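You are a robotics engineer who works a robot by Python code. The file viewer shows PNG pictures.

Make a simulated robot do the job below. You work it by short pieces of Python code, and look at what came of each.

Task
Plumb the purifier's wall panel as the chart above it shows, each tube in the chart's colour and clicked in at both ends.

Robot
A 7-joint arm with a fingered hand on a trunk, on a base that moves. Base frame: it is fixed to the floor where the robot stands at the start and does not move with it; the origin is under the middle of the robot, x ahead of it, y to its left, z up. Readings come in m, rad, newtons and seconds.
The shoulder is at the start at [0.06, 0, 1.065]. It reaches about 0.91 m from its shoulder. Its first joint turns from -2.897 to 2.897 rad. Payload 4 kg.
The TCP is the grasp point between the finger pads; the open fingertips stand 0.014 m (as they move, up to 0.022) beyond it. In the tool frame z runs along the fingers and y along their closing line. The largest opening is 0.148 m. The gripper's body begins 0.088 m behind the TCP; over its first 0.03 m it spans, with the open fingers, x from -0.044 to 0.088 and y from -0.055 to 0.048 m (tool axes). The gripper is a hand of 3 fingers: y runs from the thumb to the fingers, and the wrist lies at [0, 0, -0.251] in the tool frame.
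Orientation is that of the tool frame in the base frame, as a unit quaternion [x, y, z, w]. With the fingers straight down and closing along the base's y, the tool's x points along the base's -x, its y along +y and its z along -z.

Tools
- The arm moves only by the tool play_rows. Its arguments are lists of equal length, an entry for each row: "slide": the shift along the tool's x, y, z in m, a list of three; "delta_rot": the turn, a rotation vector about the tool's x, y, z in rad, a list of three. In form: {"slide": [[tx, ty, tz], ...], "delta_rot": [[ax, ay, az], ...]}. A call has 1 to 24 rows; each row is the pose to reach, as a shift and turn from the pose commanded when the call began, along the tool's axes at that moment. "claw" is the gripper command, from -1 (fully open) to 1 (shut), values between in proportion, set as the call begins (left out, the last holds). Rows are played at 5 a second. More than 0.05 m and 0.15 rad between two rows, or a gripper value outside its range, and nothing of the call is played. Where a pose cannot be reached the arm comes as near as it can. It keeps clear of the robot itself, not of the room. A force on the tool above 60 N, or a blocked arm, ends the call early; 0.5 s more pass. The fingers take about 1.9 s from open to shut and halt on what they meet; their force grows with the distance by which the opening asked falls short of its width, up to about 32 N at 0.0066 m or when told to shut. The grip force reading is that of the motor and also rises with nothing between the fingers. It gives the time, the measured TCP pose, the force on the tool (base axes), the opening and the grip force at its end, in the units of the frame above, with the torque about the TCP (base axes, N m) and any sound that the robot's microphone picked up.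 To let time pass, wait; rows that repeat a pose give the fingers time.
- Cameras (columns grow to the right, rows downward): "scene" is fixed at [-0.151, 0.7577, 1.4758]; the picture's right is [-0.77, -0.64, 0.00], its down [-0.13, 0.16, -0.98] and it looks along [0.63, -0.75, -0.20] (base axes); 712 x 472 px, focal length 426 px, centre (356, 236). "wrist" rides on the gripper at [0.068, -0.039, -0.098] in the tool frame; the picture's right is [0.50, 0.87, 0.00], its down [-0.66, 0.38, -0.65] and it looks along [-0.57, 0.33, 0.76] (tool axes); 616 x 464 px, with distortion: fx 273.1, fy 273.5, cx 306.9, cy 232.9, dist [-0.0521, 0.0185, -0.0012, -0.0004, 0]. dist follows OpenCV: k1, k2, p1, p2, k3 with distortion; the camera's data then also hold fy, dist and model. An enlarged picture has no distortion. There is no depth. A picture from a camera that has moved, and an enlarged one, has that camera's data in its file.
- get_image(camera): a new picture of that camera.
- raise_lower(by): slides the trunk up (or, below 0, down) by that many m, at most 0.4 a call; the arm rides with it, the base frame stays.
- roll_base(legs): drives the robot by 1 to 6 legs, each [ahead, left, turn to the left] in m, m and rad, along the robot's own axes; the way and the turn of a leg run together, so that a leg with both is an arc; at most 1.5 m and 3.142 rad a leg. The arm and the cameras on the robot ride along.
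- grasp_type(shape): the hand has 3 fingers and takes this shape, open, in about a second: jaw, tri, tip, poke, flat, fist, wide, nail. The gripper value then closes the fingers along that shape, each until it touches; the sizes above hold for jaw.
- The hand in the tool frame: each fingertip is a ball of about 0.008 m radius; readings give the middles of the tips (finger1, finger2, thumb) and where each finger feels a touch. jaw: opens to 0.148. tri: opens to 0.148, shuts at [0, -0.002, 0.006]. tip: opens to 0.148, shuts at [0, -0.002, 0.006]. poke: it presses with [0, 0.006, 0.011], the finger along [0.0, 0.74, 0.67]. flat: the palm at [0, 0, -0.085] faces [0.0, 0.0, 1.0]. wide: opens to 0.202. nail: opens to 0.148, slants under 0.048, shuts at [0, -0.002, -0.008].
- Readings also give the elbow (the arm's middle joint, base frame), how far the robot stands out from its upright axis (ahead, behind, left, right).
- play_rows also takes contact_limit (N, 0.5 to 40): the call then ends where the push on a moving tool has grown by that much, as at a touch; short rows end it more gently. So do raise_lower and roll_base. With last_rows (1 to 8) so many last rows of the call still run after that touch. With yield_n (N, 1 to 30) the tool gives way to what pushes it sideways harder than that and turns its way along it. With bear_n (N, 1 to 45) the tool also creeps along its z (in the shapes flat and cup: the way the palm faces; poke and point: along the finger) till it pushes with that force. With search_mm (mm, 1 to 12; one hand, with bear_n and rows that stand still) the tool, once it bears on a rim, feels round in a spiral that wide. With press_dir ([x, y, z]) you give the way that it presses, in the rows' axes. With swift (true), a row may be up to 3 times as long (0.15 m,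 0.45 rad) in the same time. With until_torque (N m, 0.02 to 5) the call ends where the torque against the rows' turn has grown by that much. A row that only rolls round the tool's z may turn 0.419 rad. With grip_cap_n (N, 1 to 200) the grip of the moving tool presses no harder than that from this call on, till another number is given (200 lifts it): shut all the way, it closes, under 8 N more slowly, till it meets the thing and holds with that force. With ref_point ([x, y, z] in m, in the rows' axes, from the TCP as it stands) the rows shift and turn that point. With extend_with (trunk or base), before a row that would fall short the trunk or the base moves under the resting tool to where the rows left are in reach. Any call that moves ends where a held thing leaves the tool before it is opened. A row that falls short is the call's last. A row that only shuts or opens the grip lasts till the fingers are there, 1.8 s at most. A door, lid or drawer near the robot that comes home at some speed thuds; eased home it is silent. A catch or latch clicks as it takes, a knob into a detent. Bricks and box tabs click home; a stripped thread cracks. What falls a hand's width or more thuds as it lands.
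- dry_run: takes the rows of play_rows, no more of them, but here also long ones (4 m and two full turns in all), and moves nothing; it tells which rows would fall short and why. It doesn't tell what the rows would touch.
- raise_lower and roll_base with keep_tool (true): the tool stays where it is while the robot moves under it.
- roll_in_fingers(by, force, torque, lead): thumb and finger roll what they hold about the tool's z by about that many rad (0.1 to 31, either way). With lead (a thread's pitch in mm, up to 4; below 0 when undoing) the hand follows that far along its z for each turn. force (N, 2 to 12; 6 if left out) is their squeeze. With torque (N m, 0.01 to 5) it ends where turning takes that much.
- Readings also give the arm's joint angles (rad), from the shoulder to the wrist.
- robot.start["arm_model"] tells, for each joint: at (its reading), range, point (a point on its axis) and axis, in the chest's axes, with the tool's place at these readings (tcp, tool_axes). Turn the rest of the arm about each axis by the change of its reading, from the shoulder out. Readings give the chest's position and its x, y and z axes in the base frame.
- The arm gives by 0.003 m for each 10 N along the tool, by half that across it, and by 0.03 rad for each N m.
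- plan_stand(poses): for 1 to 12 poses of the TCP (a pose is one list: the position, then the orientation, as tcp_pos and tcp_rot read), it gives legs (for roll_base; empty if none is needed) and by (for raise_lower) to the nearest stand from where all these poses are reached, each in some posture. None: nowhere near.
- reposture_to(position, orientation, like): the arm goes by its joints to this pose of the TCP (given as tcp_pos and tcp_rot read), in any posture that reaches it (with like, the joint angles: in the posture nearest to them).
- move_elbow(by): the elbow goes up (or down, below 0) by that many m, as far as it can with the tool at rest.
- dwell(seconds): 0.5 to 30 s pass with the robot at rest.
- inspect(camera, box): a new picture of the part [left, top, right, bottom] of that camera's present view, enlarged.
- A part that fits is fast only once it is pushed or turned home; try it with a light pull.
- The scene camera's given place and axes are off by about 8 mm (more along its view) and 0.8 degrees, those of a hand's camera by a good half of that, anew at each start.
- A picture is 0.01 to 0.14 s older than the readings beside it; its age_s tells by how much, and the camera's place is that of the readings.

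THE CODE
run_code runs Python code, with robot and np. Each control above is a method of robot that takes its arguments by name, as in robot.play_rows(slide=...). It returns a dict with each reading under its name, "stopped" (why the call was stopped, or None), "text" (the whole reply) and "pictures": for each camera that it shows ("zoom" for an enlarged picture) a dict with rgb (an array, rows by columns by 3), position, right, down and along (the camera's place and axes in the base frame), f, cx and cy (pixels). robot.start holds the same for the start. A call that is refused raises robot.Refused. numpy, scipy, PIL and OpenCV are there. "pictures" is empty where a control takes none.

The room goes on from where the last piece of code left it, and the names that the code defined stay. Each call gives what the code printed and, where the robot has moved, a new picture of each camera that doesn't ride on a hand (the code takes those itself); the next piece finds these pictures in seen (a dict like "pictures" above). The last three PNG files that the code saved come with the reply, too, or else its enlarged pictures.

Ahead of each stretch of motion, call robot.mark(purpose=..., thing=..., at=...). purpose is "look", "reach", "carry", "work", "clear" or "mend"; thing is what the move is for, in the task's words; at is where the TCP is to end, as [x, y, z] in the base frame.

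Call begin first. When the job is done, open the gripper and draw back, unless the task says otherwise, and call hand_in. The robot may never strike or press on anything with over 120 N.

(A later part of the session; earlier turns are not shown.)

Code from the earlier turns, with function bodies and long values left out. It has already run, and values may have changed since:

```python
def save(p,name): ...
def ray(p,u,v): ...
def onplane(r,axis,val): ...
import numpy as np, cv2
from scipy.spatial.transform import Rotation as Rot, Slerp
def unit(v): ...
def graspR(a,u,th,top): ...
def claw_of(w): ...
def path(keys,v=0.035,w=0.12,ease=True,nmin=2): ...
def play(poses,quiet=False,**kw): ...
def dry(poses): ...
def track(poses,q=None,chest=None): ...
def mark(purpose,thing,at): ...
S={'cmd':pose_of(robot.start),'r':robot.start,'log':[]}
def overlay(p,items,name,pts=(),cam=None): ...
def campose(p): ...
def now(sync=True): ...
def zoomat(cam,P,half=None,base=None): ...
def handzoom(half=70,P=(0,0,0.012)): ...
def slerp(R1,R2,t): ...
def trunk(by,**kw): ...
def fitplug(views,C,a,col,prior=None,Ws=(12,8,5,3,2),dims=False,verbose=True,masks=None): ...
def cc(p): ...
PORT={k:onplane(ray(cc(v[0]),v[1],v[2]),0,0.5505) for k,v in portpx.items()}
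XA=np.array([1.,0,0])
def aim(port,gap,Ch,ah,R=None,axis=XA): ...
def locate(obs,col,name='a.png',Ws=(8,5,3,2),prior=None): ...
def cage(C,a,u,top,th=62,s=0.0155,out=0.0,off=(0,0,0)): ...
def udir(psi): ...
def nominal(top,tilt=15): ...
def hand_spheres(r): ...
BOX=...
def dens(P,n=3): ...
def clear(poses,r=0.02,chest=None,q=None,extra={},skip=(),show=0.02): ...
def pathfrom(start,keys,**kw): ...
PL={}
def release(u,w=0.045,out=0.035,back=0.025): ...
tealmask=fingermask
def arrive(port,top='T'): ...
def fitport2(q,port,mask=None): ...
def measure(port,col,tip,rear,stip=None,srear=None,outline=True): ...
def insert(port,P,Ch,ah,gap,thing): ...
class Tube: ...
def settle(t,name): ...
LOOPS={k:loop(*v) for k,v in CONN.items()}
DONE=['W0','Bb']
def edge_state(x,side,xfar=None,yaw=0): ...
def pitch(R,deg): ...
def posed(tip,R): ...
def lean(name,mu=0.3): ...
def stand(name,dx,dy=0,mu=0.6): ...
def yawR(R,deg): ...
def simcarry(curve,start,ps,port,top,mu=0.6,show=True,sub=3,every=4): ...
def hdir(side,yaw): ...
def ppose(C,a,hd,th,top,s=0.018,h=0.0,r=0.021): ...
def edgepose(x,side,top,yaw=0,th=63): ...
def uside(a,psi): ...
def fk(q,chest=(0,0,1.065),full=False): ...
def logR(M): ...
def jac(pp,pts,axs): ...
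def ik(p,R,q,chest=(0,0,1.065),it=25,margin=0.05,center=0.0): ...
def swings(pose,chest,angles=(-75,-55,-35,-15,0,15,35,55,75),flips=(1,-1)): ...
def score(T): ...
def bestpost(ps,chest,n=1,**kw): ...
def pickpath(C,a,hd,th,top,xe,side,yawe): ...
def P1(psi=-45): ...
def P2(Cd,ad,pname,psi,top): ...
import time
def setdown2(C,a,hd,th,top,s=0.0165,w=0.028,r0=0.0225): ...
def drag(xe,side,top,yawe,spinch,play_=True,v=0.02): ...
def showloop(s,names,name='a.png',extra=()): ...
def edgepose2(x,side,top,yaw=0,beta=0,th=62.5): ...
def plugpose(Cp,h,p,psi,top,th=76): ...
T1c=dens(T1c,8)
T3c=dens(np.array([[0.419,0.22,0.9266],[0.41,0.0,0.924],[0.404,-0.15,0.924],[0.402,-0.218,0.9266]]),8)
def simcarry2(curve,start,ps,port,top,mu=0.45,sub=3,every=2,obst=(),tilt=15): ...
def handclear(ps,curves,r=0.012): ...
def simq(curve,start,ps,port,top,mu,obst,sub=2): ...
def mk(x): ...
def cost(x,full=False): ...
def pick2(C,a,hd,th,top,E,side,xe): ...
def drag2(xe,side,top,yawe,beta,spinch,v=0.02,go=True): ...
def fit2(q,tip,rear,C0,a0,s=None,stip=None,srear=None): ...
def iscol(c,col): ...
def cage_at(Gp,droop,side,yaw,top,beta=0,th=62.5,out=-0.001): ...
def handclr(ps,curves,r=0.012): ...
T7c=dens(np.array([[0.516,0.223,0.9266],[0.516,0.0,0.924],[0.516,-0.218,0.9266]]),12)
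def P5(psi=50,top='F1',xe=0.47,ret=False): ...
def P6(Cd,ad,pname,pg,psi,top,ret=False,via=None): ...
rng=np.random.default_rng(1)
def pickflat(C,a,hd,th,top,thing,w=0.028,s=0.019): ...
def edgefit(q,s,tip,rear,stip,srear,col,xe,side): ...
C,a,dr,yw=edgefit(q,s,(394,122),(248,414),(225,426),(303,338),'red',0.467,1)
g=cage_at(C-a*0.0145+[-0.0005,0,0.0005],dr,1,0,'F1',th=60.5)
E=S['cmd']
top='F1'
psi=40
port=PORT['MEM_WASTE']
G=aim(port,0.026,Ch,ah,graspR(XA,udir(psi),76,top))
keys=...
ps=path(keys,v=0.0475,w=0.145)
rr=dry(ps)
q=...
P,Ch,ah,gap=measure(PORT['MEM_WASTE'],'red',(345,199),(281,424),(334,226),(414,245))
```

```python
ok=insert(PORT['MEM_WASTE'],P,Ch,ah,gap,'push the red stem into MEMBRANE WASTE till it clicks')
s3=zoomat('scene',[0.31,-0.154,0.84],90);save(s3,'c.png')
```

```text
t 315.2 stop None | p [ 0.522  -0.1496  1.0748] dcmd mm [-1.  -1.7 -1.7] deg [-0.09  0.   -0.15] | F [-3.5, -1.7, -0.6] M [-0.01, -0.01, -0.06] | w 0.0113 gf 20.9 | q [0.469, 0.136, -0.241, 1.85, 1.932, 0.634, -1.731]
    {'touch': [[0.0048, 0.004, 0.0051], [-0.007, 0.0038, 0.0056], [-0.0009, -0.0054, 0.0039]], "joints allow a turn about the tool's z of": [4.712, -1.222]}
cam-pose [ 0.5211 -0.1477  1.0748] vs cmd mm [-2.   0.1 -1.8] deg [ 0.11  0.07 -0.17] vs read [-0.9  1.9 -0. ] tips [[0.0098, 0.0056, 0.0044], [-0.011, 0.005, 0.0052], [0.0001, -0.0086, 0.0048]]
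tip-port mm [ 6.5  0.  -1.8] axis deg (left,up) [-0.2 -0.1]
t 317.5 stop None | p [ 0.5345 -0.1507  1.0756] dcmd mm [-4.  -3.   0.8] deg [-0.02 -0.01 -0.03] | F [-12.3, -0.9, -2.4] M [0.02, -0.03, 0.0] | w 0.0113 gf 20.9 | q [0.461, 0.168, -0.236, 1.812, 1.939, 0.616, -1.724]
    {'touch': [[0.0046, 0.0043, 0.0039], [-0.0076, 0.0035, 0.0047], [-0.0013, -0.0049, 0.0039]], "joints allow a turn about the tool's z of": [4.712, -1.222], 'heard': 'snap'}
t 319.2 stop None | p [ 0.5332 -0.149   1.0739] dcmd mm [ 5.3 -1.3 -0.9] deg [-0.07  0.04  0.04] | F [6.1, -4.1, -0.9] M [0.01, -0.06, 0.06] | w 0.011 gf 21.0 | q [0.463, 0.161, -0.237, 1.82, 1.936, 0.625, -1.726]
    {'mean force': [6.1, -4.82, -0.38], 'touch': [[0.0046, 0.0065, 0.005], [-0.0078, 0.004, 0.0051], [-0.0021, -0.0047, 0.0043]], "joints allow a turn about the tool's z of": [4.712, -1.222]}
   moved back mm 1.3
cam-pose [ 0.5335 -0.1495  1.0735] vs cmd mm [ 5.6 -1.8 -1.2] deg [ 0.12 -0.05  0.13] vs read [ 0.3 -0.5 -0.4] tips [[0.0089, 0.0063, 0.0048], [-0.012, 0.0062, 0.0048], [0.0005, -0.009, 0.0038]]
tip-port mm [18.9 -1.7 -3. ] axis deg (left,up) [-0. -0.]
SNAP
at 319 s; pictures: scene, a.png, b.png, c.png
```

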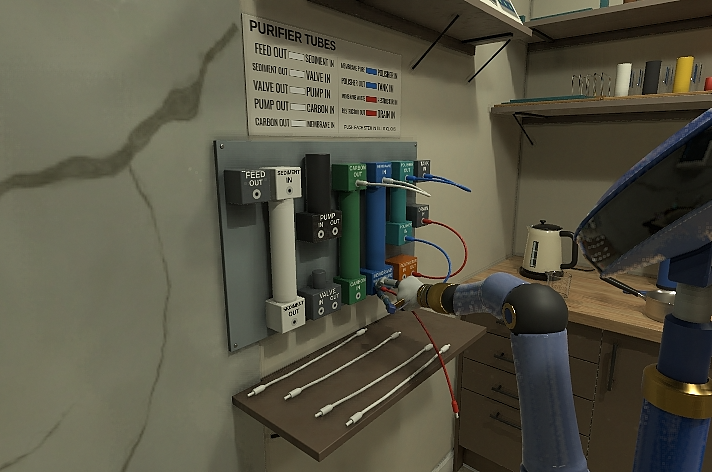

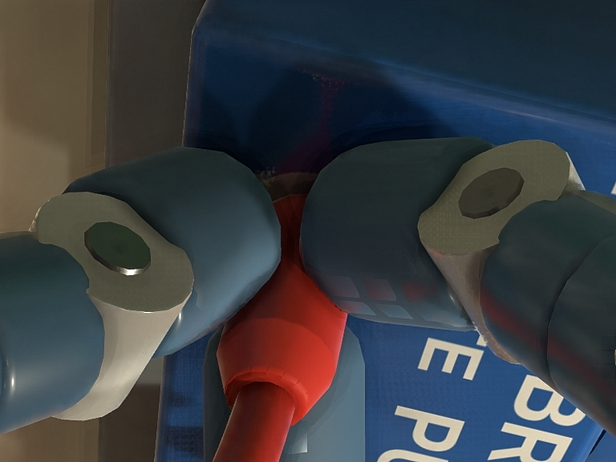

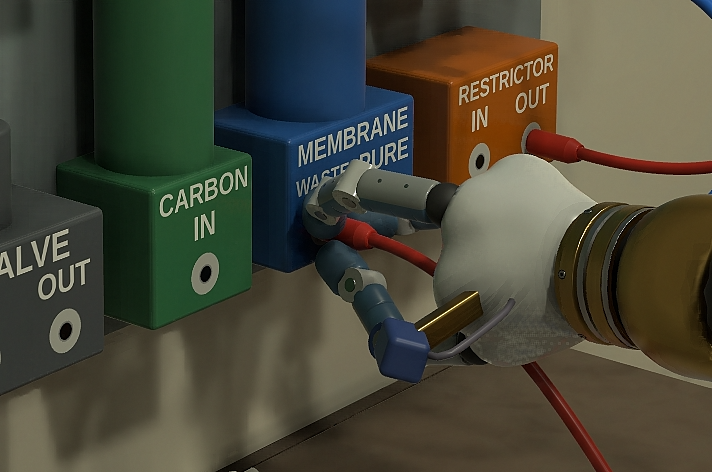

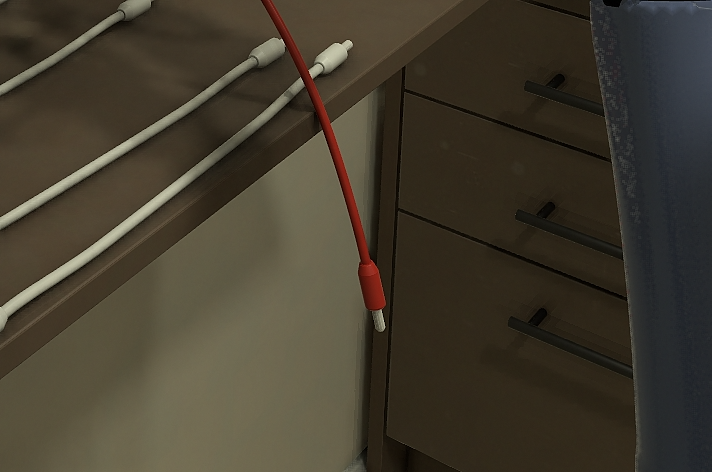

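```python
e=onplane(ray(s3,322,118),0,0.339);print(e)
tip=onplane(ray(s3,381,331),1,e[1]);rear=onplane(ray(s3,367,260),1,e[1]);print(tip,rear,np.linalg.norm(tip-rear))
ad=unit(tip-rear);Cd=tip-ad*0.0152;print(Cd,ad)
RaC=np.array([PORT['MEM_WASTE'],[0.52,-0.154,1.073],[0.47,-0.154,1.062],[0.42,-0.153,1.033],[0.375,e[1],0.985],[0.339,e[1],0.92],rear,tip])
ch0=np.array(S['r']['chest position'])
p,R=S['cmd'];u=udir(60);rel=[(p+XA*0.001,R),(p,R),(p-XA*0.003,R)]+[(p-XA*(0.003+0.035*k)+u*0.05*k,R) for k in (0.15,0.45,0.8,1)]
q0=clear(rel,r=0.03,show=0.04);st=rel[-1]
pg=158;U=uside(ad,pg);pre=cage(Cd,ad,U,'T',th=62,out=0.042);print(pre[0],pre[1][:,2])
for dz in (-0.12,-0.18):
    W1=(np.array([0.27,-0.08,0.84-dz+0.03]),slerp(st[1],pre[1],0.85))
    a1=pathfrom(st,[(st[0]+[-0.05,0.04,0.02],slerp(st[1],pre[1],0.15)),W1],v=0.04,w=0.14);q1=clear(a1,r=0.03,q=q0,extra={'red':RaC},show=0.04)
    ch=ch0+[0,0,dz];W2=(W1[0]+[0,0,dz],W1[1]);clear([W2],r=0.03,q=q1,chest=ch,extra={'red':RaC},show=0.04)
    a2_=pathfrom(W2,[(pre[0]+U*0.02+[0,0,0.02],pre[1]),pre]);q2=clear(a2_,r=0.03,chest=ch,q=q1,extra={'red':RaC},show=0.04)
    p6=P6(Cd,ad,'RES_IN',pg,-135,'T');clear(p6,r=0.013,chest=ch,q=q2,show=0.04);print('   score',score(track(p6,q2,ch)))
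```

```text
[ 0.339  -0.1556  0.9138]
[ 0.2892 -0.1556  0.7781] [ 0.3017 -0.1556  0.825 ] 0.04850459347592463
[ 0.2931 -0.1556  0.7928] [-0.2581  0.     -0.9661]
  n 7 q end [ 0.43 -0.05 -0.21  1.98  1.88  0.54 -1.69] err 0.0001 lim 0.59@j4 |q6|min 0.54 dq 0.06 | blocks 2@0 F1, Ba 4@0 F2
[ 0.2585 -0.139   0.8226] [ 0.1927 -0.1759 -0.9654]
  n 9 q end [ 0.77 -0.29  0.06  1.95  0.14  1.09 -0.38] err 0.0000 lim 0.58@j4 |q6|min 0.48 dq 0.47 | 
  n 1 q end [ 0.77 -0.29  0.06  1.95  0.14  1.09 -0.38] err 0.0000 lim 0.61@j4 |q6|min 1.09 dq 0.00 | shelf 34@0 F1
  n 3 q end [ 0.81 -0.11  0.04  1.89  0.01  1.09 -0.41] err 0.0000 lim 0.65@j4 |q6|min 1.09 dq 0.07 | red 27@2 F2
  n 23 q end [ 0.92  0.64 -0.1   0.98  1.83  1.19 -2.48] err 0.0000 lim 0.44@j7 |q6|min 1.09 dq 0.15 | shelf 18@3 F1, blocks 3@22 T, Rb 7@22 palm, Ba 20@19 F1
   score 0.44157343796375087
  n 9 q end [ 0.75 -0.27  0.04  1.75  0.13  1.27 -0.35] err 0.0000 lim 0.59@j4 |q6|min 0.49 dq 0.50 | 
  n 1 q end [ 0.75 -0.27  0.04  1.75  0.13  1.27 -0.35] err 0.0000 lim 0.74@j6 |q6|min 1.27 dq 0.00 | shelf 34@0 F1
  n 3 q end [ 0.78 -0.11  0.02  1.71  0.01  1.28 -0.41] err 0.0000 lim 0.69@j6 |q6|min 1.28 dq 0.06 | red 27@2 F2
  n 23 q end [ 0.94  0.69 -0.08  0.69  1.73  1.15 -2.24] err 0.0000 lim 0.59@j6 |q6|min 1.15 dq 0.14 | shelf 18@3 F1, blocks 3@22 T, Rb 7@22 palm, Ba 20@19 F1
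   score 0.4975006185720665
at 319 s; pictures: none, as the robot has not moved
```

```python
for keysA in ([(st[0]+[-0.06,0.05,0.02],slerp(st[1],pre[1],0.2)),(np.array([0.27,-0.07,0.98]),slerp(st[1],pre[1],0.85)),(pre[0]+U*0.02+[0,0,0.03],pre[1]),pre],):
    a1=pathfrom(st,keysA,v=0.04,w=0.12);q1=clear(a1,r=0.03,q=q0,extra={'red':RaC},show=0.05)
    p6=P6(Cd,ad,'RES_IN',pg,-135,'T');clear(p6,r=0.013,q=q1,show=0.04);print('   score',score(track(p6,q1,ch0)))
    print(np.round(track(a1+p6,q0,ch0)[::2,:7],2))
```

```text
n 15 q end [ 0.83 -0.    0.06  2.17  0.01  0.71 -0.41] err 0.0000 lim 0.40@j4 |q6|min 0.46 dq 0.42 | shelf 47@13 F1, red 27@14 F2
  n 23 q end [ 0.99  0.68  0.03  1.27  1.89  1.24 -2.85] err 0.0000 lim 0.11@j7 |q6|min 0.72 dq 0.21 | shelf 18@3 F1, blocks 3@22 T, Rb 7@22 palm, Ba 20@19 F1
   score 0.08714176498378805
[[ 0.42 -0.1  -0.21  1.98  1.69  0.49 -1.51]
 [ 0.5  -0.25 -0.11  1.97  0.93  0.51 -0.81]
 [ 0.64 -0.31 -0.01  1.96  0.58  0.71 -0.52]
 [ 0.71 -0.32  0.03  1.96  0.39  0.88 -0.43]
 [ 0.76 -0.31  0.06  2.    0.22  0.98 -0.4 ]
 [ 0.8  -0.24  0.07  2.08  0.1   0.96 -0.41]
 [ 0.83 -0.1   0.06  2.15  0.04  0.81 -0.43]
 [ 0.83 -0.    0.06  2.17  0.01  0.71 -0.41]
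 [ 0.8   0.13  0.09  2.04 -0.04  0.72 -0.33]
 [ 0.9   0.04  0.08  2.01  0.18  0.79 -0.63]
 [ 1.   -0.03  0.    1.95  0.49  0.89 -1.05]
 [ 1.05 -0.03 -0.08  1.91  0.78  0.97 -1.41]
 [ 1.09  0.01 -0.13  1.91  1.07  1.05 -1.77]
 [ 1.12  0.1  -0.15  1.89  1.32  1.16 -2.09]
 [ 1.15  0.21 -0.13  1.85  1.52  1.28 -2.36]
 [ 1.15  0.34 -0.09  1.77  1.69  1.36 -2.61]
 [ 1.12  0.48 -0.03  1.62  1.82  1.4  -2.84]
 [ 1.06  0.59  0.01  1.43  1.88  1.34 -2.89]
 [ 1.02  0.64  0.02  1.34  1.89  1.28 -2.86]]
at 319 s; pictures: none, as the robot has not moved
```

```python
release(udir(60),out=0.05,back=0.035);st=S['cmd'];dz=-0.13
mark('reach','free end of the red tube',pre[0])
W1=(np.array([0.262,-0.095,0.845-dz]),slerp(st[1],pre[1],0.92))
a1=path([(st[0]+[-0.06,0.04,0.02],slerp(st[1],pre[1],0.2)),W1],v=0.04,w=0.12);clear(a1,r=0.03,extra={'red':RaC},show=0.06)
play(a1);trunk(dz)
a2_=path([pre],v=0.015);clear(a2_,r=0.03,extra={'red':RaC},show=0.06);play(a2_);now()
q=zoomat('wrist',Cd-ad*0.007,80);s=zoomat('scene',Cd);overlay(q,[(Cd,ad)],'a.png');overlay(s,[(Cd,ad)],'b.png');save(S['w'],'c.png')
```

```text
t 321.0 stop None | p [ 0.4913 -0.1041  1.0981] dcmd mm [ 1.4  0.3 -1.7] deg [-0.19 -0.07  0.03] | F [0.2, 0.0, -1.1] M [0.01, -0.04, -0.01] | w 0.0459 gf 0.0 | q [0.428, -0.037, -0.215, 1.969, 1.89, 0.546, -1.695]
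    {"joints allow a turn about the tool's z of": [4.712, -1.222]}
  n 11 q end [ 0.76 -0.24  0.04  1.93  0.08  1.11 -0.37] err 0.0001 lim 0.59@j4 |q6|min 0.48 dq 0.41 | blocks 54@0 F1, red 38@0 F2
t 323.7 stop None | p [ 0.2637 -0.0987  0.9752] dcmd mm [ 1.7 -3.7  0.2] deg [-0.11 -0.07  0.26] | F [-0.6, 0.1, 0.6] M [0.02, -0.01, -0.02] | w 0.0459 gf 0.0 | q [0.782, -0.227, 0.056, 1.923, 0.087, 1.108, -0.389]
    {"joints allow a turn about the tool's z of": [4.363, -2.793]}
t 325.8 stop None | p [ 0.2642 -0.0986  0.847 ] dcmd mm [ 2.2 -3.6  2. ] deg [-0.11 -0.07  0.26] | F [0.5, -0.3, 0.0] M [-0.03, 0.01, 0.0] | w 0.0459 gf 0.0 | q [0.792, -0.227, 0.066, 1.92, 0.089, 1.112, -0.391]
  n 5 q end [ 0.82 -0.1   0.05  1.86  0.01  1.12 -0.41] err 0.0001 lim 0.64@j4 |q6|min 1.11 dq 0.04 | shelf 40@0 F1, red 25@2 F2
t 327.1 stop None | p [ 0.26   -0.1429  0.8232] dcmd mm [ 1.5 -3.9  0.6] deg [-0.04 -0.09  0.1 ] | F [-0.5, 0.2, 0.5] M [0.01, 0.01, 0.02] | w 0.0459 gf 0.1 | q [0.813, -0.094, 0.04, 1.85, 0.017, 1.121, -0.421]
    {"joints allow a turn about the tool's z of": [3.491, -2.618]}
cam-pose [ 0.259  -0.1417  0.8227] vs cmd mm [ 0.4 -2.8  0.1] deg [ 0.12 -0.15  0.14] vs read [-1.   1.2 -0.5] tips [[0.0254, 0.0154, 0.0055], [-0.027, 0.0157, 0.0061], [-0.0001, -0.0294, 0.0058]]
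at 327 s; pictures: scene, a.png, b.png, c.png
```

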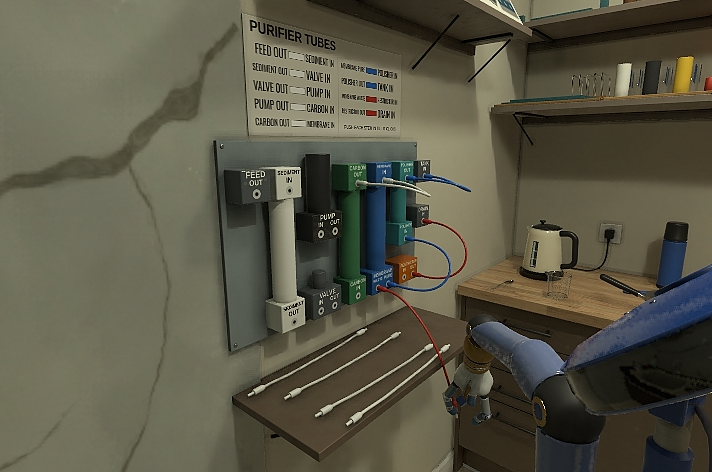

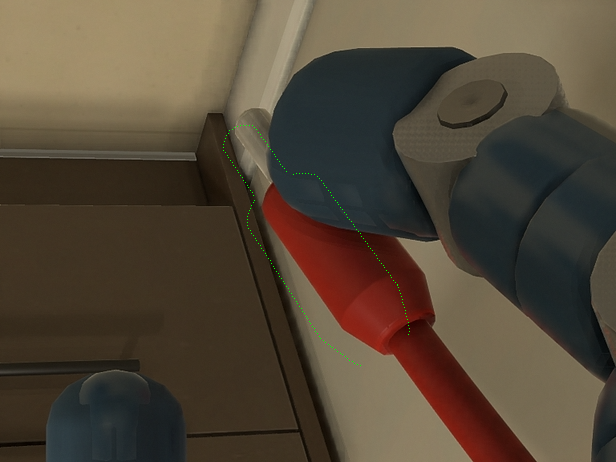

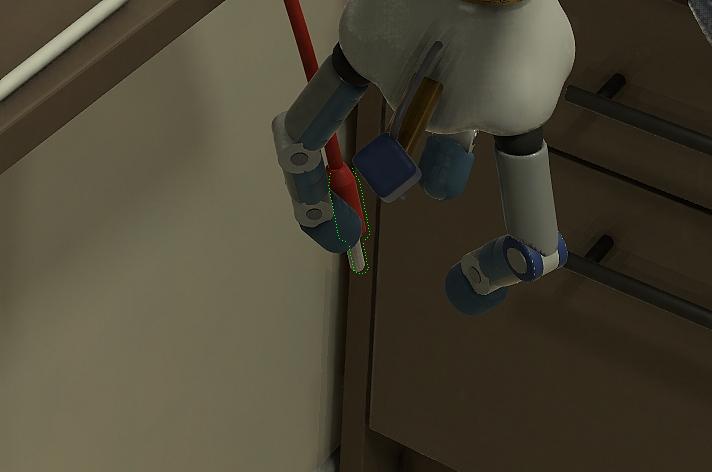

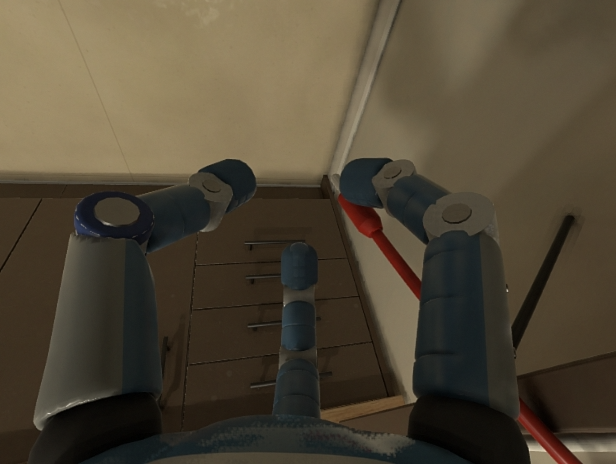

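```python
C,a=locate([(q,(253,119),(409,333)),(s,(359,271),(337,167))],'red')
C,a=fit2(q,(253,119),(409,333),C,a,s,(359,271),(337,167));print(C,a)
WTHR=55
C2,a2,_=fitplug([q,s],C,a,'red',masks=[tealmask(q),tealmask(s,1)],Ws=(5,3,2),prior=lambda C_,a_:list((C_-C)/0.002))
overlay(q,[(C2,a2)],'a.png');overlay(s,[(C2,a2)],'b.png')
Cd,ad=C2,a2;U=uside(ad,pg);g=cage(Cd,ad,U,'T',th=62,s=0.0165);ps=path([cage(Cd,ad,U,'T',th=62,s=0.0165,out=0.026),g],v=0.012);clear(ps,r=0.03,show=0.04)
```

```text
tip [ 0.2873 -0.1475  0.7832] rear [ 0.295  -0.1396  0.8325] len 0.05053457227356758 [0.001 0.001] [0.0008 0.0008]
[ 0.2904 -0.1448  0.8001] [-0.2428 -0.0388 -0.9693]
C [ 0.292  -0.1476  0.7973] a [-0.2474 -0.0389 -0.9681] n [131, 24] med res [0.42, 0.88]
  n 5 q end [ 0.78 -0.04  0.1   1.81 -0.06  1.06 -0.27] err 0.0001 lim 0.71@j4 |q6|min 1.06 dq 0.06 | shelf 18@4 F1
at 327 s; pictures: a.png, b.png
```

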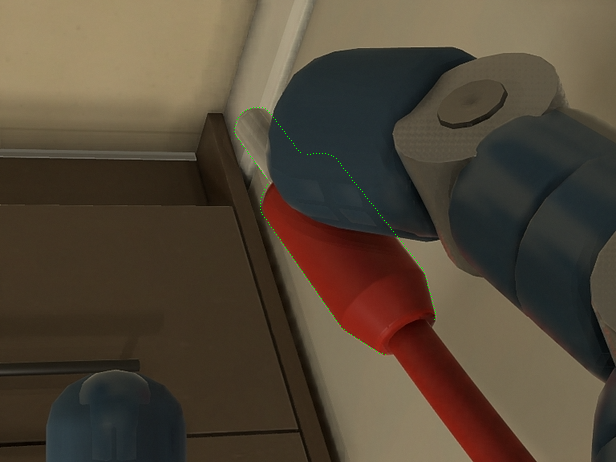

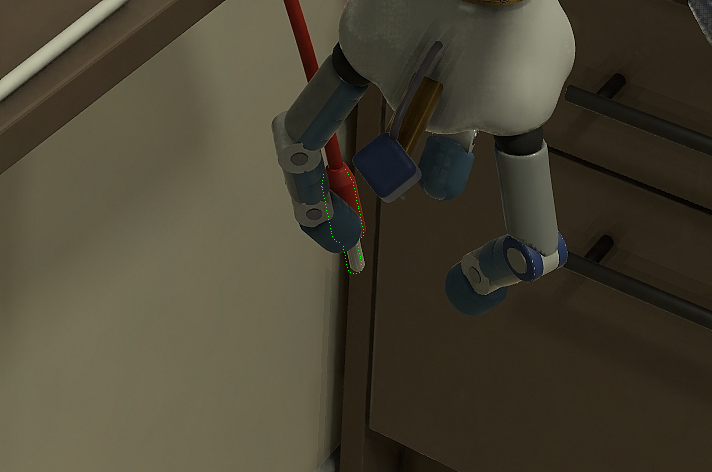

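```python
q=zoomat('wrist',Cd-ad*0.007,52)
for C_i in (Cd,Cd+np.array([0.002,-0.004,-0.004])):
    C3,a3,_=fitplug([q],C_i,ad,'red',masks=[tealmask(q)],Ws=(8,5,3,2,2))
overlay(q,[(C3,a3)],'a.png')
# the tube's line in the wrist picture where it crosses the shelf's edge
print(np.round(onplane(ray(cc(S['w']),543,437),0,0.339),4))
```

```text
C [ 0.293  -0.1494  0.7959] a [-0.2638 -0.0188 -0.9644] n [194] med res [0.17]
C [ 0.293  -0.1494  0.7959] a [-0.264  -0.0184 -0.9643] n [195] med res [0.16]
[ 0.339  -0.1522  0.919 ]
at 327 s; pictures: a.png
```

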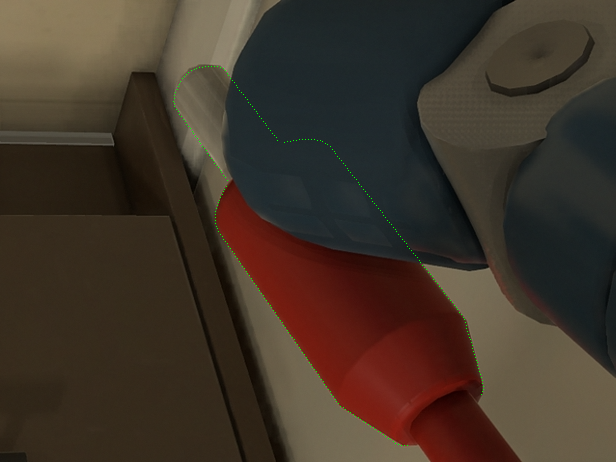

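```python
Cd,ad=C3+[0,-0.0005,-0.0003],a3;U=uside(ad,pg);g=cage(Cd,ad,U,'T',th=62,s=0.0165)
ps=path([cage(Cd,ad,U,'T',th=62,s=0.0165,out=0.024),g],v=0.012)
mark('reach','free end of the red tube',g[0])
play(ps,claw=claw_of(0.038))
r=play([g]*3,claw=1,grip_cap_n=12)
now(False);q=handzoom();save(q,'a.png')
```

```text
t 328.4 stop None | p [ 0.2978 -0.1496  0.817 ] dcmd mm [ 1.3 -1.   0.7] deg [ 0.06 -0.17  0.41] | F [0.3, -0.2, 0.0] M [0.01, -0.01, -0.03] | w 0.0363 gf 0.0 | q [0.775, -0.003, 0.084, 1.775, -0.038, 1.096, -0.309]
    {"joints allow a turn about the tool's z of": [3.316, -2.618]}
t 330.3 stop None | p [ 0.2975 -0.1496  0.8169] dcmd mm [ 1.  -1.   0.6] deg [-0.2   0.21  0.35] | F [0.4, -0.6, 0.3] M [0.0, -0.01, 0.01] | w 0.0093 gf 12.4 | q [0.773, -0.003, 0.087, 1.775, -0.049, 1.096, -0.302]
    {'mean force': [0.18, 0.09, -0.06], 'touch': [[0.0088, 0.005, 0.0044], [-0.0042, 0.004, 0.005], [0.0009, -0.0032, 0.0062]], "joints allow a turn about the tool's z of": [3.316, -2.618]}
cam-pose [ 0.2988 -0.148   0.8175] vs cmd mm [2.3 0.6 1.2] deg [-0.25  0.22  0.24] vs read [1.3 1.6 0.6] tips [[0.0125, 0.0064, 0.0052], [-0.0088, 0.0056, 0.0047], [-0.0003, -0.0082, 0.0042]]
at 330 s; pictures: scene, a.png
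```

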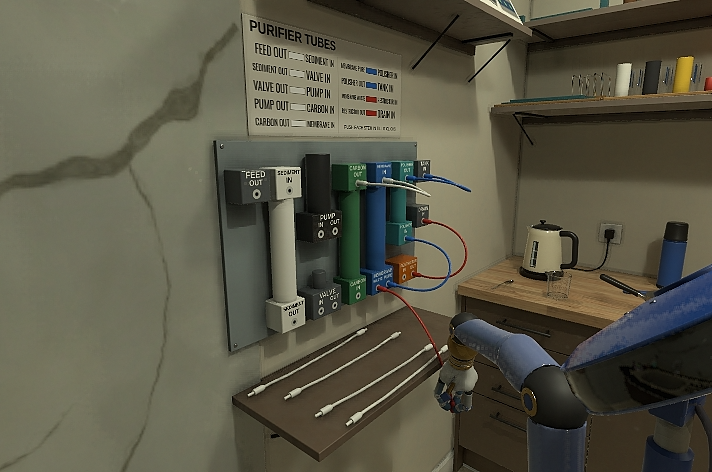

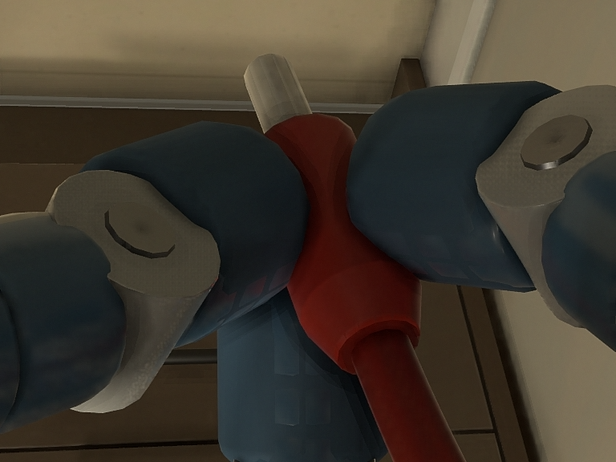

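```python
top='T';psi=-138;Ch,ah=nominal(top,14);port=PORT['RES_IN'];G=aim(port,0.026,Ch,ah,graspR(XA,udir(psi),76,top));dps=(psi-pg+180)%360-180
keys=[plugpose((0.285,-0.18,0.93),0,-75,pg+dps*0.15,top),plugpose((0.35,-0.255,1.03),0,-25,pg+dps*0.6,top),plugpose((0.45,port[1]-0.003,1.058),0,0,psi,top),G]
ps=path(keys,v=0.035,w=0.125);clear(ps+[aim(port,x,Ch,ah,G[1]) for x in (0.005,-0.016)],r=0.013,extra={'T1':T1c+[0,0,0.003],'T3':T3c+[0,0,0.003]},show=0.04);rr=dry(ps)
if 'every row' in rr['text']:
    mark('carry','red tube to RESTRICTOR IN',G[0])
    r=play(ps,claw=1,grip_cap_n=21)
    q,s,P=arrive(port)
```

```text
n 21 q end [ 0.93  0.64 -0.09  0.95  1.83  1.17 -2.42] err 0.0000 lim 0.52@j7 |q6|min 1.12 dq 0.15 | shelf 17@0 F1, blocks 3@20 T, Rb 6@20 palm, Ba 18@17 F1, T1 33@16 cam
every row is in reach
fingertips at the last pose, as now bent (base frame): [[0.494, -0.269, 1.073], [0.495, -0.287, 1.086], [0.497, -0.289, 1.071]]
t 334.6 stop None | p [ 0.49   -0.2866  1.0745] dcmd mm [ 1.4 -1.5 -0. ] deg [-0.22  0.24  0.41] | F [-0.7, -0.9, -0.4] M [-0.03, -0.03, 0.03] | w 0.0092 gf 21.0 | q [0.965, 0.553, -0.119, 1.089, 1.841, 1.26, -2.452]
    {'touch': [[0.0102, 0.005, 0.0048], [-0.003, 0.0024, 0.0043], [0.0012, -0.0031, 0.0051]], "joints allow a turn about the tool's z of": [5.411, -0.524]}
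cam-pose [ 0.4905 -0.2848  1.0748] vs cmd mm [1.9 0.3 0.3] deg [-0.06  0.26  0.21] vs read [0.5 1.8 0.3] tips [[0.0125, 0.0064, 0.0052], [-0.0077, 0.0049, 0.0048], [0.0007, -0.0071, 0.0044]]
port [ 0.5499 -0.2826  1.0734] R [9.45 3.7 ] n [72, 0] res 0.19
   vs table mm [-0.5  1.7 -2. ]
at 336 s; pictures: scene, a.png, b.png
```

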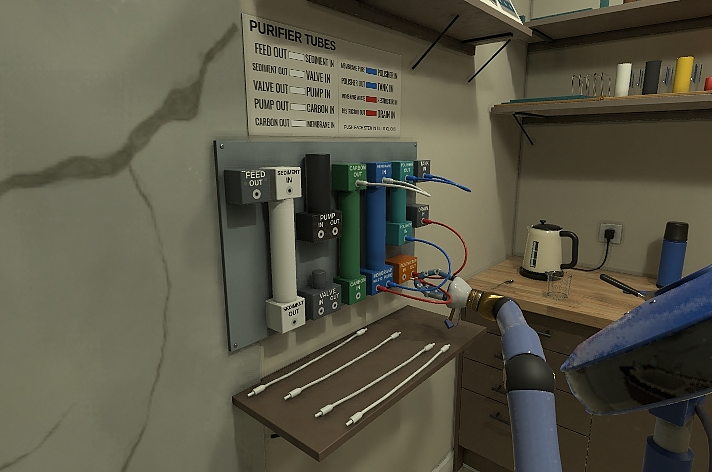

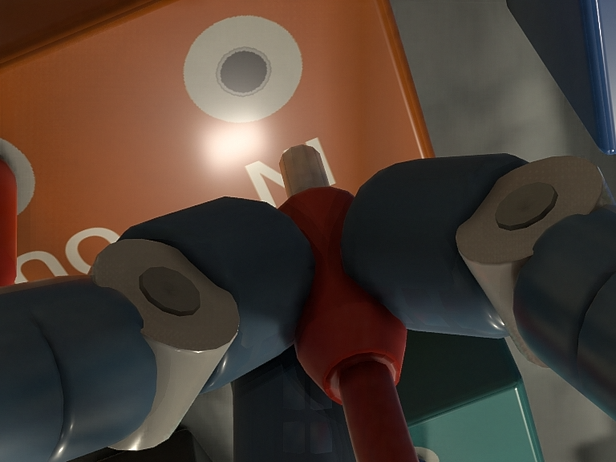

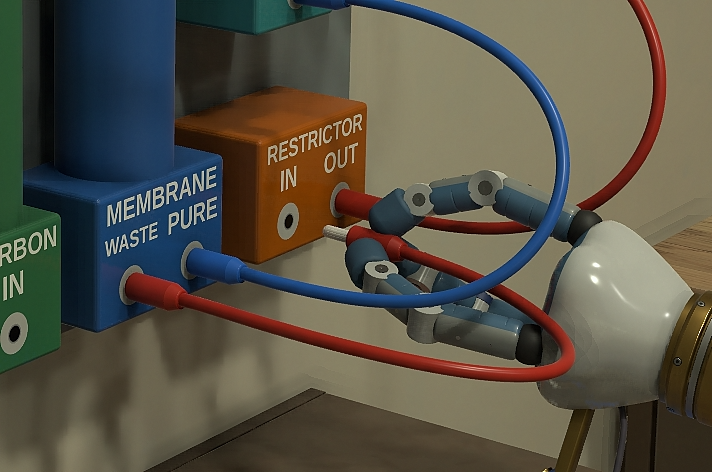

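```python
WTHR=55
P,Ch,ah,gap=measure(PORT['RES_IN'],'red',(301,158),(363,377),(325,231),(405,250))
print(P,Ch,ah,gap)
```

```text
pts res [-0.5  0.2 -0.7  1.6 -1.9  2.5 -0.6 -0.  -0.4 -0.8 -0.8 -2.  -0.4]
   tilt from z 12.1 toward az -91 | s [16.4 16.4 14.3] dist [ 9.  12.5 10. ] tip [ 0.0044 -0.0044  0.0359]
C [ 0.0035 -0.0001  0.0226] a [ 0.0339 -0.2278  0.9731] n [68] med res [0.72]
   tilt from z 13.3 toward az -82 | s [18.1 18.9 16.2] dist [ 9.9 10.6 11.2] tip [ 0.0041 -0.0037  0.0381]
   outline vs points: tip mm [-0.3  0.7  2.2] deg 2.5
   scene: port along ray mm [1.5] res [-0.7 -0.3  1.2]
tip-port mm [-23.9   4.5   1.2] axis deg (left,up) [1.8 0.2]
[ 0.5512 -0.2827  1.0742] [ 0.004  -0.0006  0.0215] [ 0.0146 -0.2186  0.9757] 0.02387327501745551
at 336 s; pictures: a.png, b.png
```

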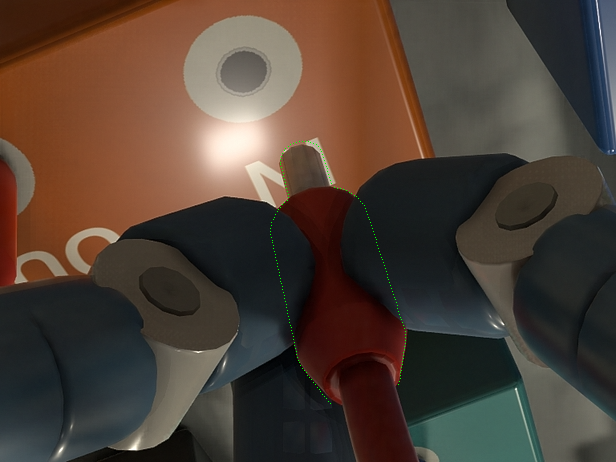

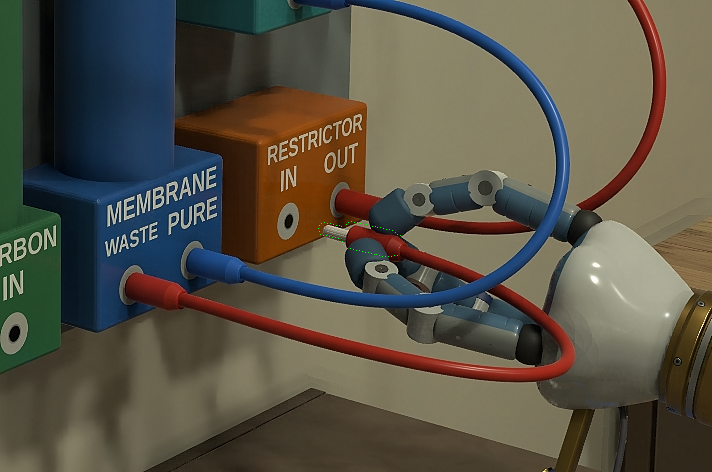

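```python
ok=insert(PORT['RES_IN'],P,Ch,ah,gap,'push the red stem into RESTRICTOR IN till it clicks')
```

```text
t 339.3 stop stopped in row 12: the force on the tool changed by as much as was asked; the commanded pose now lies on the row's line, as far along as the tool got | p [ 0.5206 -0.2885  1.0739] dcmd mm [0. 0. 0.] deg [0. 0. 0.] | F [-2.7, -1.0, -2.0] M [-0.01, 0.03, -0.05] | w 0.0097 gf 20.9 | q [0.922, 0.6, -0.112, 1.014, 1.843, 1.173, -2.442]
    {'touch': [[0.0089, 0.0058, 0.004], [-0.0032, 0.0041, 0.004], [0.0013, -0.0031, 0.0055]], "joints allow a turn about the tool's z of": [5.411, -0.524], 'stopped in row 12': "the force on the tool changed by as much as was asked; the commanded pose now lies on the row's line, as far along as the tool got"}
cam-pose [ 0.5219 -0.2878  1.075 ] vs cmd mm [1.3 0.7 1.1] deg [ 0.01 -0.1  -0.03] vs read [1.3 0.7 1.1] tips [[0.0125, 0.0064, 0.0052], [-0.0077, 0.0049, 0.0048], [0.0007, -0.0071, 0.0044]]
tip-port mm [7.7 0.4 1.5] axis deg (left,up) [0.  0.2]
t 341.6 stop None | p [ 0.5325 -0.2888  1.075 ] dcmd mm [-5.7 -1.  -0. ] deg [-0.09 -0.09 -0.15] | F [-13.7, -0.8, -3.6] M [-0.02, 0.03, 0.02] | w 0.0101 gf 20.7 | q [0.908, 0.632, -0.11, 0.963, 1.838, 1.148, -2.426]
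    {'touch': [[0.0088, 0.0057, 0.0039], [-0.0037, 0.004, 0.0041], [0.001, -0.0036, 0.0048]], "joints allow a turn about the tool's z of": [5.411, -0.524], 'heard': 'snap'}
t 343.3 stop None | p [ 0.5307 -0.2885  1.0747] dcmd mm [ 3.8 -0.7 -0.3] deg [ 0.1  -0.09 -0.32] | F [7.6, -5.0, -0.1] M [-0.03, -0.02, -0.13] | w 0.0084 gf 21.2 | q [0.911, 0.614, -0.108, 0.991, 1.841, 1.15, -2.436]
    {'mean force': [8.01, -3.84, 1.09], 'touch': [[0.0089, 0.0043, 0.0036], [-0.0034, 0.0042, 0.0051], [0.0006, -0.0041, 0.0052]], "joints allow a turn about the tool's z of": [5.411, -0.524]}
   moved back mm 1.8
cam-pose [ 0.5305 -0.2886  1.0748] vs cmd mm [ 3.6 -0.8 -0.2] deg [ 0.1  -0.07 -0.29] vs read [-0.2 -0.1  0.1] tips [[0.012, 0.0071, 0.0035], [-0.0085, 0.005, 0.0049], [-0.0001, -0.0078, 0.0052]]
tip-port mm [16.3 -0.6  1.3] axis deg (left,up) [-0.3  0.2]
SNAP
at 343 s; pictures: scene, a.png, b.png
```

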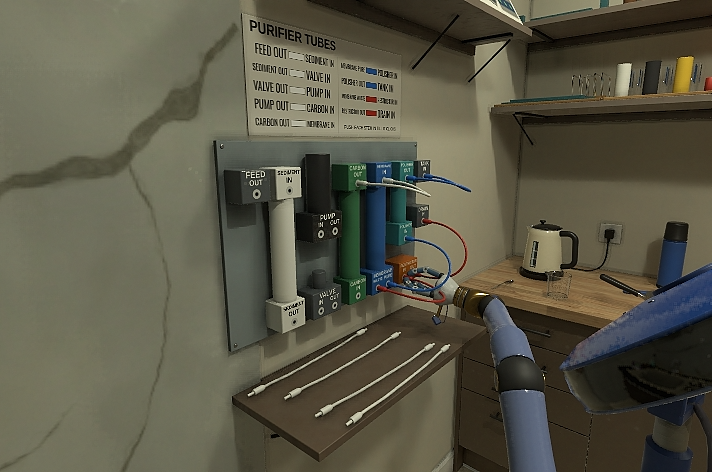

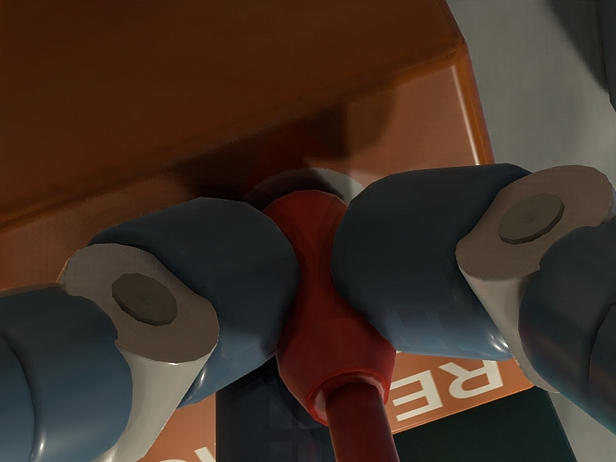

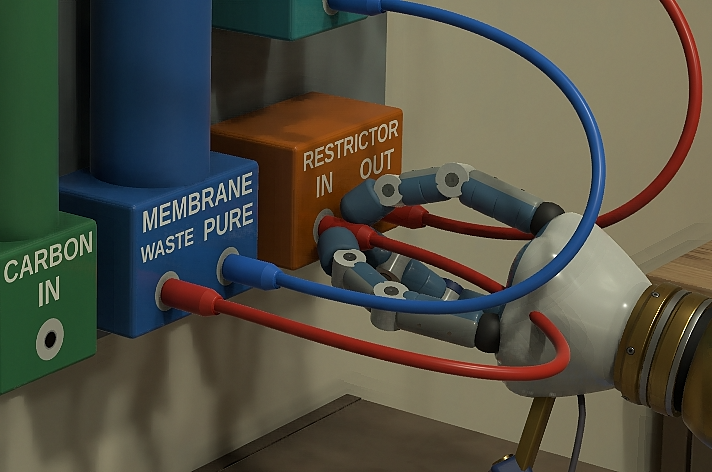

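```python
DONE.append('Ra')
for k in ('Ra','Rb','Ba'):
    Lp=LOOPS[k].copy()
    if 'adj'+k not in S:
        wgt=np.clip((0.55-Lp[:,0])/0.12,0,1);Lp[:,2]+=0.008*wgt;LOOPS[k]=Lp;S['adj'+k]=1
s=zoomat('scene',[0.45,-0.25,1.09],90);showloop(s,['Ra','Rb','Ba']);print(np.round(LOOPS['Ra'][::2],3))
p0,R0h=campose(S['w']);Cw=p0+R0h@np.array([0,0,0.005])
H,Rr,L=hand_spheres(0.026);OBS={k:dens(LOOPS[k]) for k in ('Ra','Rb','Ba')};OBS['T1']=T1c+[0,0,0.003];OBS['T3']=T3c+[0,0,0.003]
RAD={k:np.where(v[:,0]>0.522,0.0067,0.0035) for k,v in OBS.items()}
def wp(d):
    R=Rot.from_rotvec(np.radians([-d[3],d[4],d[5]])).as_matrix()@R0h;return Cw+d[:3]-R@np.array([0,0,0.005]),R
def prof_(ps):
    out=[]
    for p,R in ps:
        X=p+H@R.T;o={}
        for k,Cv in OBS.items():
            d=(np.linalg.norm(X[:,None]-Cv[None],axis=2)-RAD[k]).min(1)-Rr;j=d.argmin();o[k]=(d[j],L[j])
        lo,hi=map(np.array,BOX['shelf']);d=np.linalg.norm(np.maximum(np.maximum(lo-X,X-hi),0),axis=1)-Rr;j=d.argmin();o['shelf']=(d[j],L[j]);out.append(o)
    return out
def ev(x):
    ks=[wp(np.r_[dx,x[i]]) for i,dx in enumerate((-0.012,-0.06,-0.13,-0.21))];ps=pathfrom((p0,R0h),ks,v=0.012,w=0.06,ease=False);pr=prof_(ps)
    c=sum(sum(max(0,(0.016 if k=='shelf' else 0.010)-v[0])**2*(3 if k=='shelf' else 1) for k,v in o.items()) for o in pr)/len(pr)*1e4
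    return c+2e-4*np.sum(x[:,2:]**2)/4+2e-4*np.sum(np.diff(x[:,2:],axis=0)**2)+20*np.sum(np.diff(np.vstack([[0,0],x[:,:2]]),axis=0)**2),ps,pr
x=np.array([[-0.012,-0.008,5,0,0],[-0.02,-0.018,10,0,0],[-0.025,-0.025,10,0,0],[-0.02,-0.03,10,0,0]],float);c,_,_=ev(x);t0=time.time();sg=np.array([0.004,0.004,4,3,3])
while time.time()-t0<45:
    y=x+rng.normal(size=x.shape)*sg*(rng.random(x.shape)<0.3);cy,_,_=ev(y)
    if cy<c:x,c=y,cy
c,ps,pr=ev(x);print(c,np.round(x,3))
for (p,R),o in zip(ps,pr): print(np.round(p,3),' '.join('%s %.0f %s'%(k,v[0]*1e3,v[1]) for k,v in o.items() if v[0]<0.02))
xout=x
```

```text
[[ 0.55  -0.154  1.075]
 [ 0.501 -0.153  1.074]
 [ 0.463 -0.153  1.068]
 [ 0.427 -0.16   1.058]
 [ 0.397 -0.183  1.048]
 [ 0.385 -0.219  1.044]
 [ 0.397 -0.255  1.048]
 [ 0.427 -0.278  1.058]
 [ 0.463 -0.285  1.068]
 [ 0.501 -0.285  1.074]
 [ 0.55  -0.284  1.075]]
0.30220693535925525 [[-0.011 -0.015  5.349 -3.965  1.014]
 [-0.016 -0.018 13.04   3.841 -0.928]
 [-0.032 -0.03  11.212  4.993 -3.057]
 [-0.036 -0.033  9.355  2.612 -2.337]]
[ 0.523 -0.294  1.068] Ra -7 palm Rb 4 palm
[ 0.514 -0.298  1.062] Ra 2 palm Rb 7 F2 shelf 16 cam
[ 0.503 -0.301  1.059] Ra 8 palm Rb 6 F2 shelf 13 cam
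[ 0.492 -0.303  1.058] Ra 9 F1 Rb 9 F2 shelf 15 cam
[ 0.48  -0.304  1.057] Ra 8 F1 Rb 11 F2 shelf 16 cam
[ 0.469 -0.306  1.056] Ra 7 F1 Rb 12 F2 shelf 17 cam
[ 0.458 -0.308  1.055] Ra 9 F1 Rb 13 F2 shelf 17 cam
[ 0.446 -0.31   1.053] Ra 9 F1 Rb 11 F2 shelf 16 cam
[ 0.435 -0.313  1.051] Ra 9 F1 Rb 11 F2 shelf 16 cam
[ 0.424 -0.315  1.049] Ra 10 F1 Rb 12 F2 shelf 19 cam
[ 0.413 -0.317  1.048] Ra 13 F1 Rb 16 F2
[ 0.401 -0.318  1.047] Ra 17 F1
[ 0.39  -0.319  1.046] 
[ 0.378 -0.321  1.045] 
[ 0.367 -0.322  1.044] 
[ 0.355 -0.322  1.044] 
[ 0.344 -0.323  1.043] 
[ 0.332 -0.324  1.043] 
[ 0.32  -0.325  1.042]
at 343 s; pictures: a.png
```

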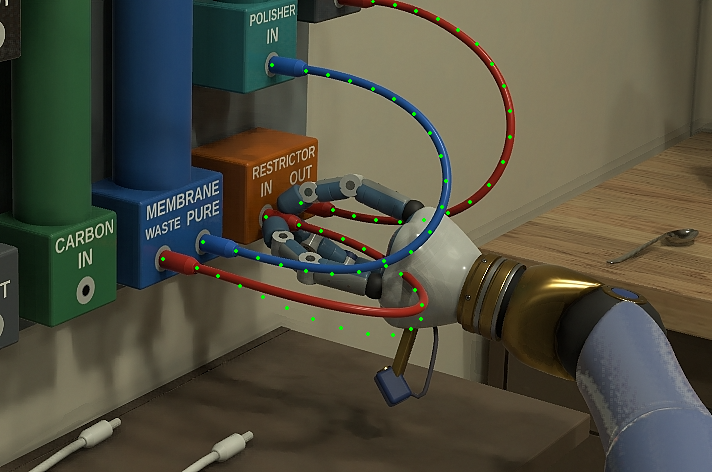

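```python
p,R=S['cmd'];hold=[(p+XA*0.002,R),(p+XA*0.001,R)]
ks=[wp(np.r_[dx,xout[i]]) for i,dx in enumerate((-0.012,-0.06,-0.13,-0.21))]
ps=pathfrom(hold[-1],ks,v=0.02,w=0.06);clear(ps,r=0.026,show=0.02)
mark('clear','let go of the plug and draw back between the loops',ps[-1][0])
r=play(hold+ps,claw=claw_of(0.036),grip_cap_n=200);now()
s=zoomat('scene',[0.45,-0.25,1.09],90);showloop(s,['Ra']);save(S['w'],'b.png')
```

```text
n 14 q end [ 1.21  0.43 -0.23  1.35  1.78  1.58 -2.67] err 0.0000 lim 0.33@j7 |q6|min 1.18 dq 0.08 | shelf 13@2 cam, blocks 6@0 T, Rb 5@0 palm, Ra -12@0 palm
t 346.9 stop None | p [ 0.3202 -0.3246  1.04  ] dcmd mm [-0.2  0.1 -2.3] deg [-0.38 -0.09  0.07] | F [-0.1, -0.6, 0.3] M [0.0, 0.04, 0.01] | w 0.0365 gf 0.1 | q [1.222, 0.421, -0.215, 1.36, 1.773, 1.576, -2.683]
    {"joints allow a turn about the tool's z of": [5.585, -0.349]}
cam-pose [ 0.3203 -0.3238  1.042 ] vs cmd mm [-0.1  0.9 -0.3] deg [-0.17 -0.08  0.03] vs read [0.1 0.8 2. ] tips [[0.0234, 0.0121, 0.0058], [-0.0228, 0.0131, 0.006], [-0.0006, -0.0259, 0.0056]]
at 347 s; pictures: scene, a.png, b.png
```

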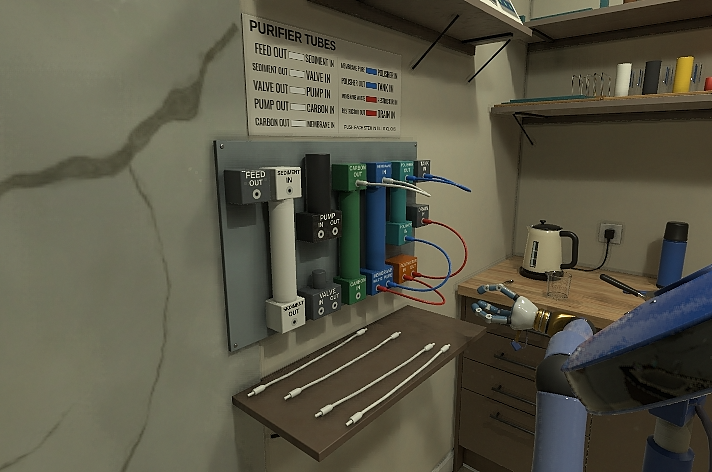

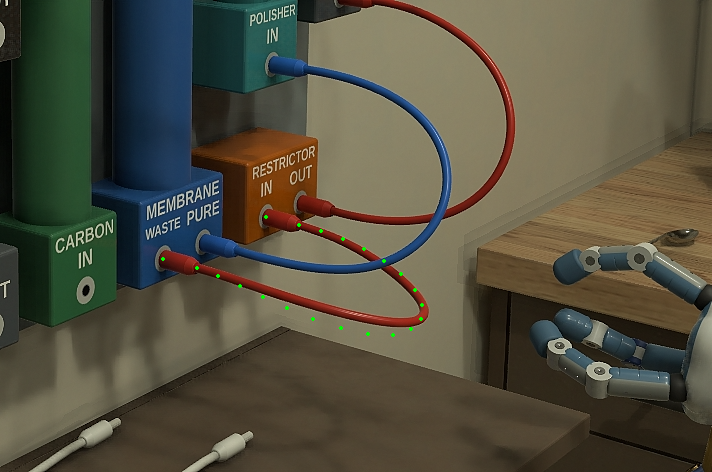

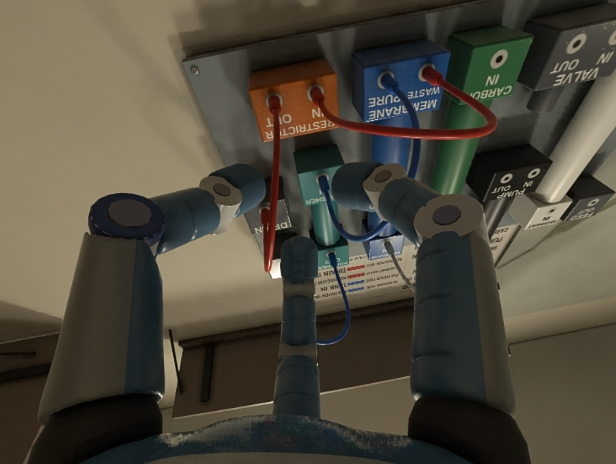

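```python
s=zoomat('scene',[0.56,0.22,0.93]);C9,a9=PL['T9L'];overlay(s,[PL['T9L'],PL['T7L'],PL['T3L']],'a.png')
ch0=np.array(S['r']['chest position']);ch=np.r_[ch0[:2],0.98]
for th in (45,52):
  for yw in (24,28,32):
    B=ppose(C9,a9,hdir(1,yw),th,'F1',s=0.019,r=0.0225);b=swings(B,ch,angles=(0,),flips=(1,))
    print(th,yw,end='');clear([B],r=0.0225,chest=ch,q=b[0][1],show=0.03)
for xe,yw in ((0.48,-5),(0.49,-3),(0.50,0)):
    E=edgepose2(xe,1,'F1',yw,0,th=61);b=swings(E,ch,angles=(0,),flips=(1,));print(xe,yw,end='');clear([E],r=0.024,chest=ch,q=b[0][1],show=0.03)
```

```text
45 24  n 1 q end [ 0.11  0.67  0.02  1.34  0.87  1.04 -0.63] err 0.0001 lim 0.97@j6 |q6|min 1.04 dq 0.00 | shelf 1@0 T, wall -6@0 F2, panel 13@0 F1, blocks -29@0 body
45 28  n 1 q end [ 0.11  0.63  0.02  1.4   0.89  0.97 -0.6 ] err 0.0001 lim 1.04@j6 |q6|min 0.97 dq 0.00 | shelf 1@0 T, wall -2@0 F2, panel 13@0 F1, blocks -23@0 body
45 32  n 1 q end [ 0.1   0.6   0.03  1.45  0.91  0.9  -0.57] err 0.0000 lim 1.11@j6 |q6|min 0.90 dq 0.00 | shelf 1@0 T, wall 1@0 F2, panel 13@0 F1, blocks -17@0 body
52 24  n 1 q end [ 0.15  0.68  0.02  1.4   1.04  1.05 -0.79] err 0.0001 lim 0.95@j6 |q6|min 1.05 dq 0.00 | shelf 1@0 T, wall -5@0 F2, panel 16@0 F1, blocks -20@0 body
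52 28  n 1 q end [ 0.15  0.64  0.03  1.47  1.07  0.98 -0.78] err 0.0000 lim 1.03@j6 |q6|min 0.98 dq 0.00 | shelf 1@0 T, wall -1@0 F2, panel 16@0 F1, blocks -11@0 body
52 32  n 1 q end [ 0.14  0.6   0.03  1.53  1.11  0.9  -0.77] err 0.0000 lim 1.04@j4 |q6|min 0.90 dq 0.00 | shelf 1@0 T, wall 1@0 F2, panel 16@0 F1, blocks -4@0 body
0.48 -5  n 1 q end [-0.11  0.63  0.01  1.48  0.76  1.15 -0.86] err 0.0000 lim 0.86@j6 |q6|min 1.15 dq 0.00 | shelf 0@0 T, blocks 7@0 wrist
0.49 -3  n 1 q end [-0.1   0.64  0.01  1.46  0.76  1.13 -0.83] err 0.0000 lim 0.87@j6 |q6|min 1.13 dq 0.00 | shelf 2@0 T, blocks 3@0 wrist
0.5 0  n 1 q end [-0.1   0.64  0.02  1.45  0.77  1.1  -0.79] err 0.0000 lim 0.90@j6 |q6|min 1.10 dq 0.00 | shelf 3@0 T, blocks 2@0 wrist
at 347 s; pictures: a.png
```

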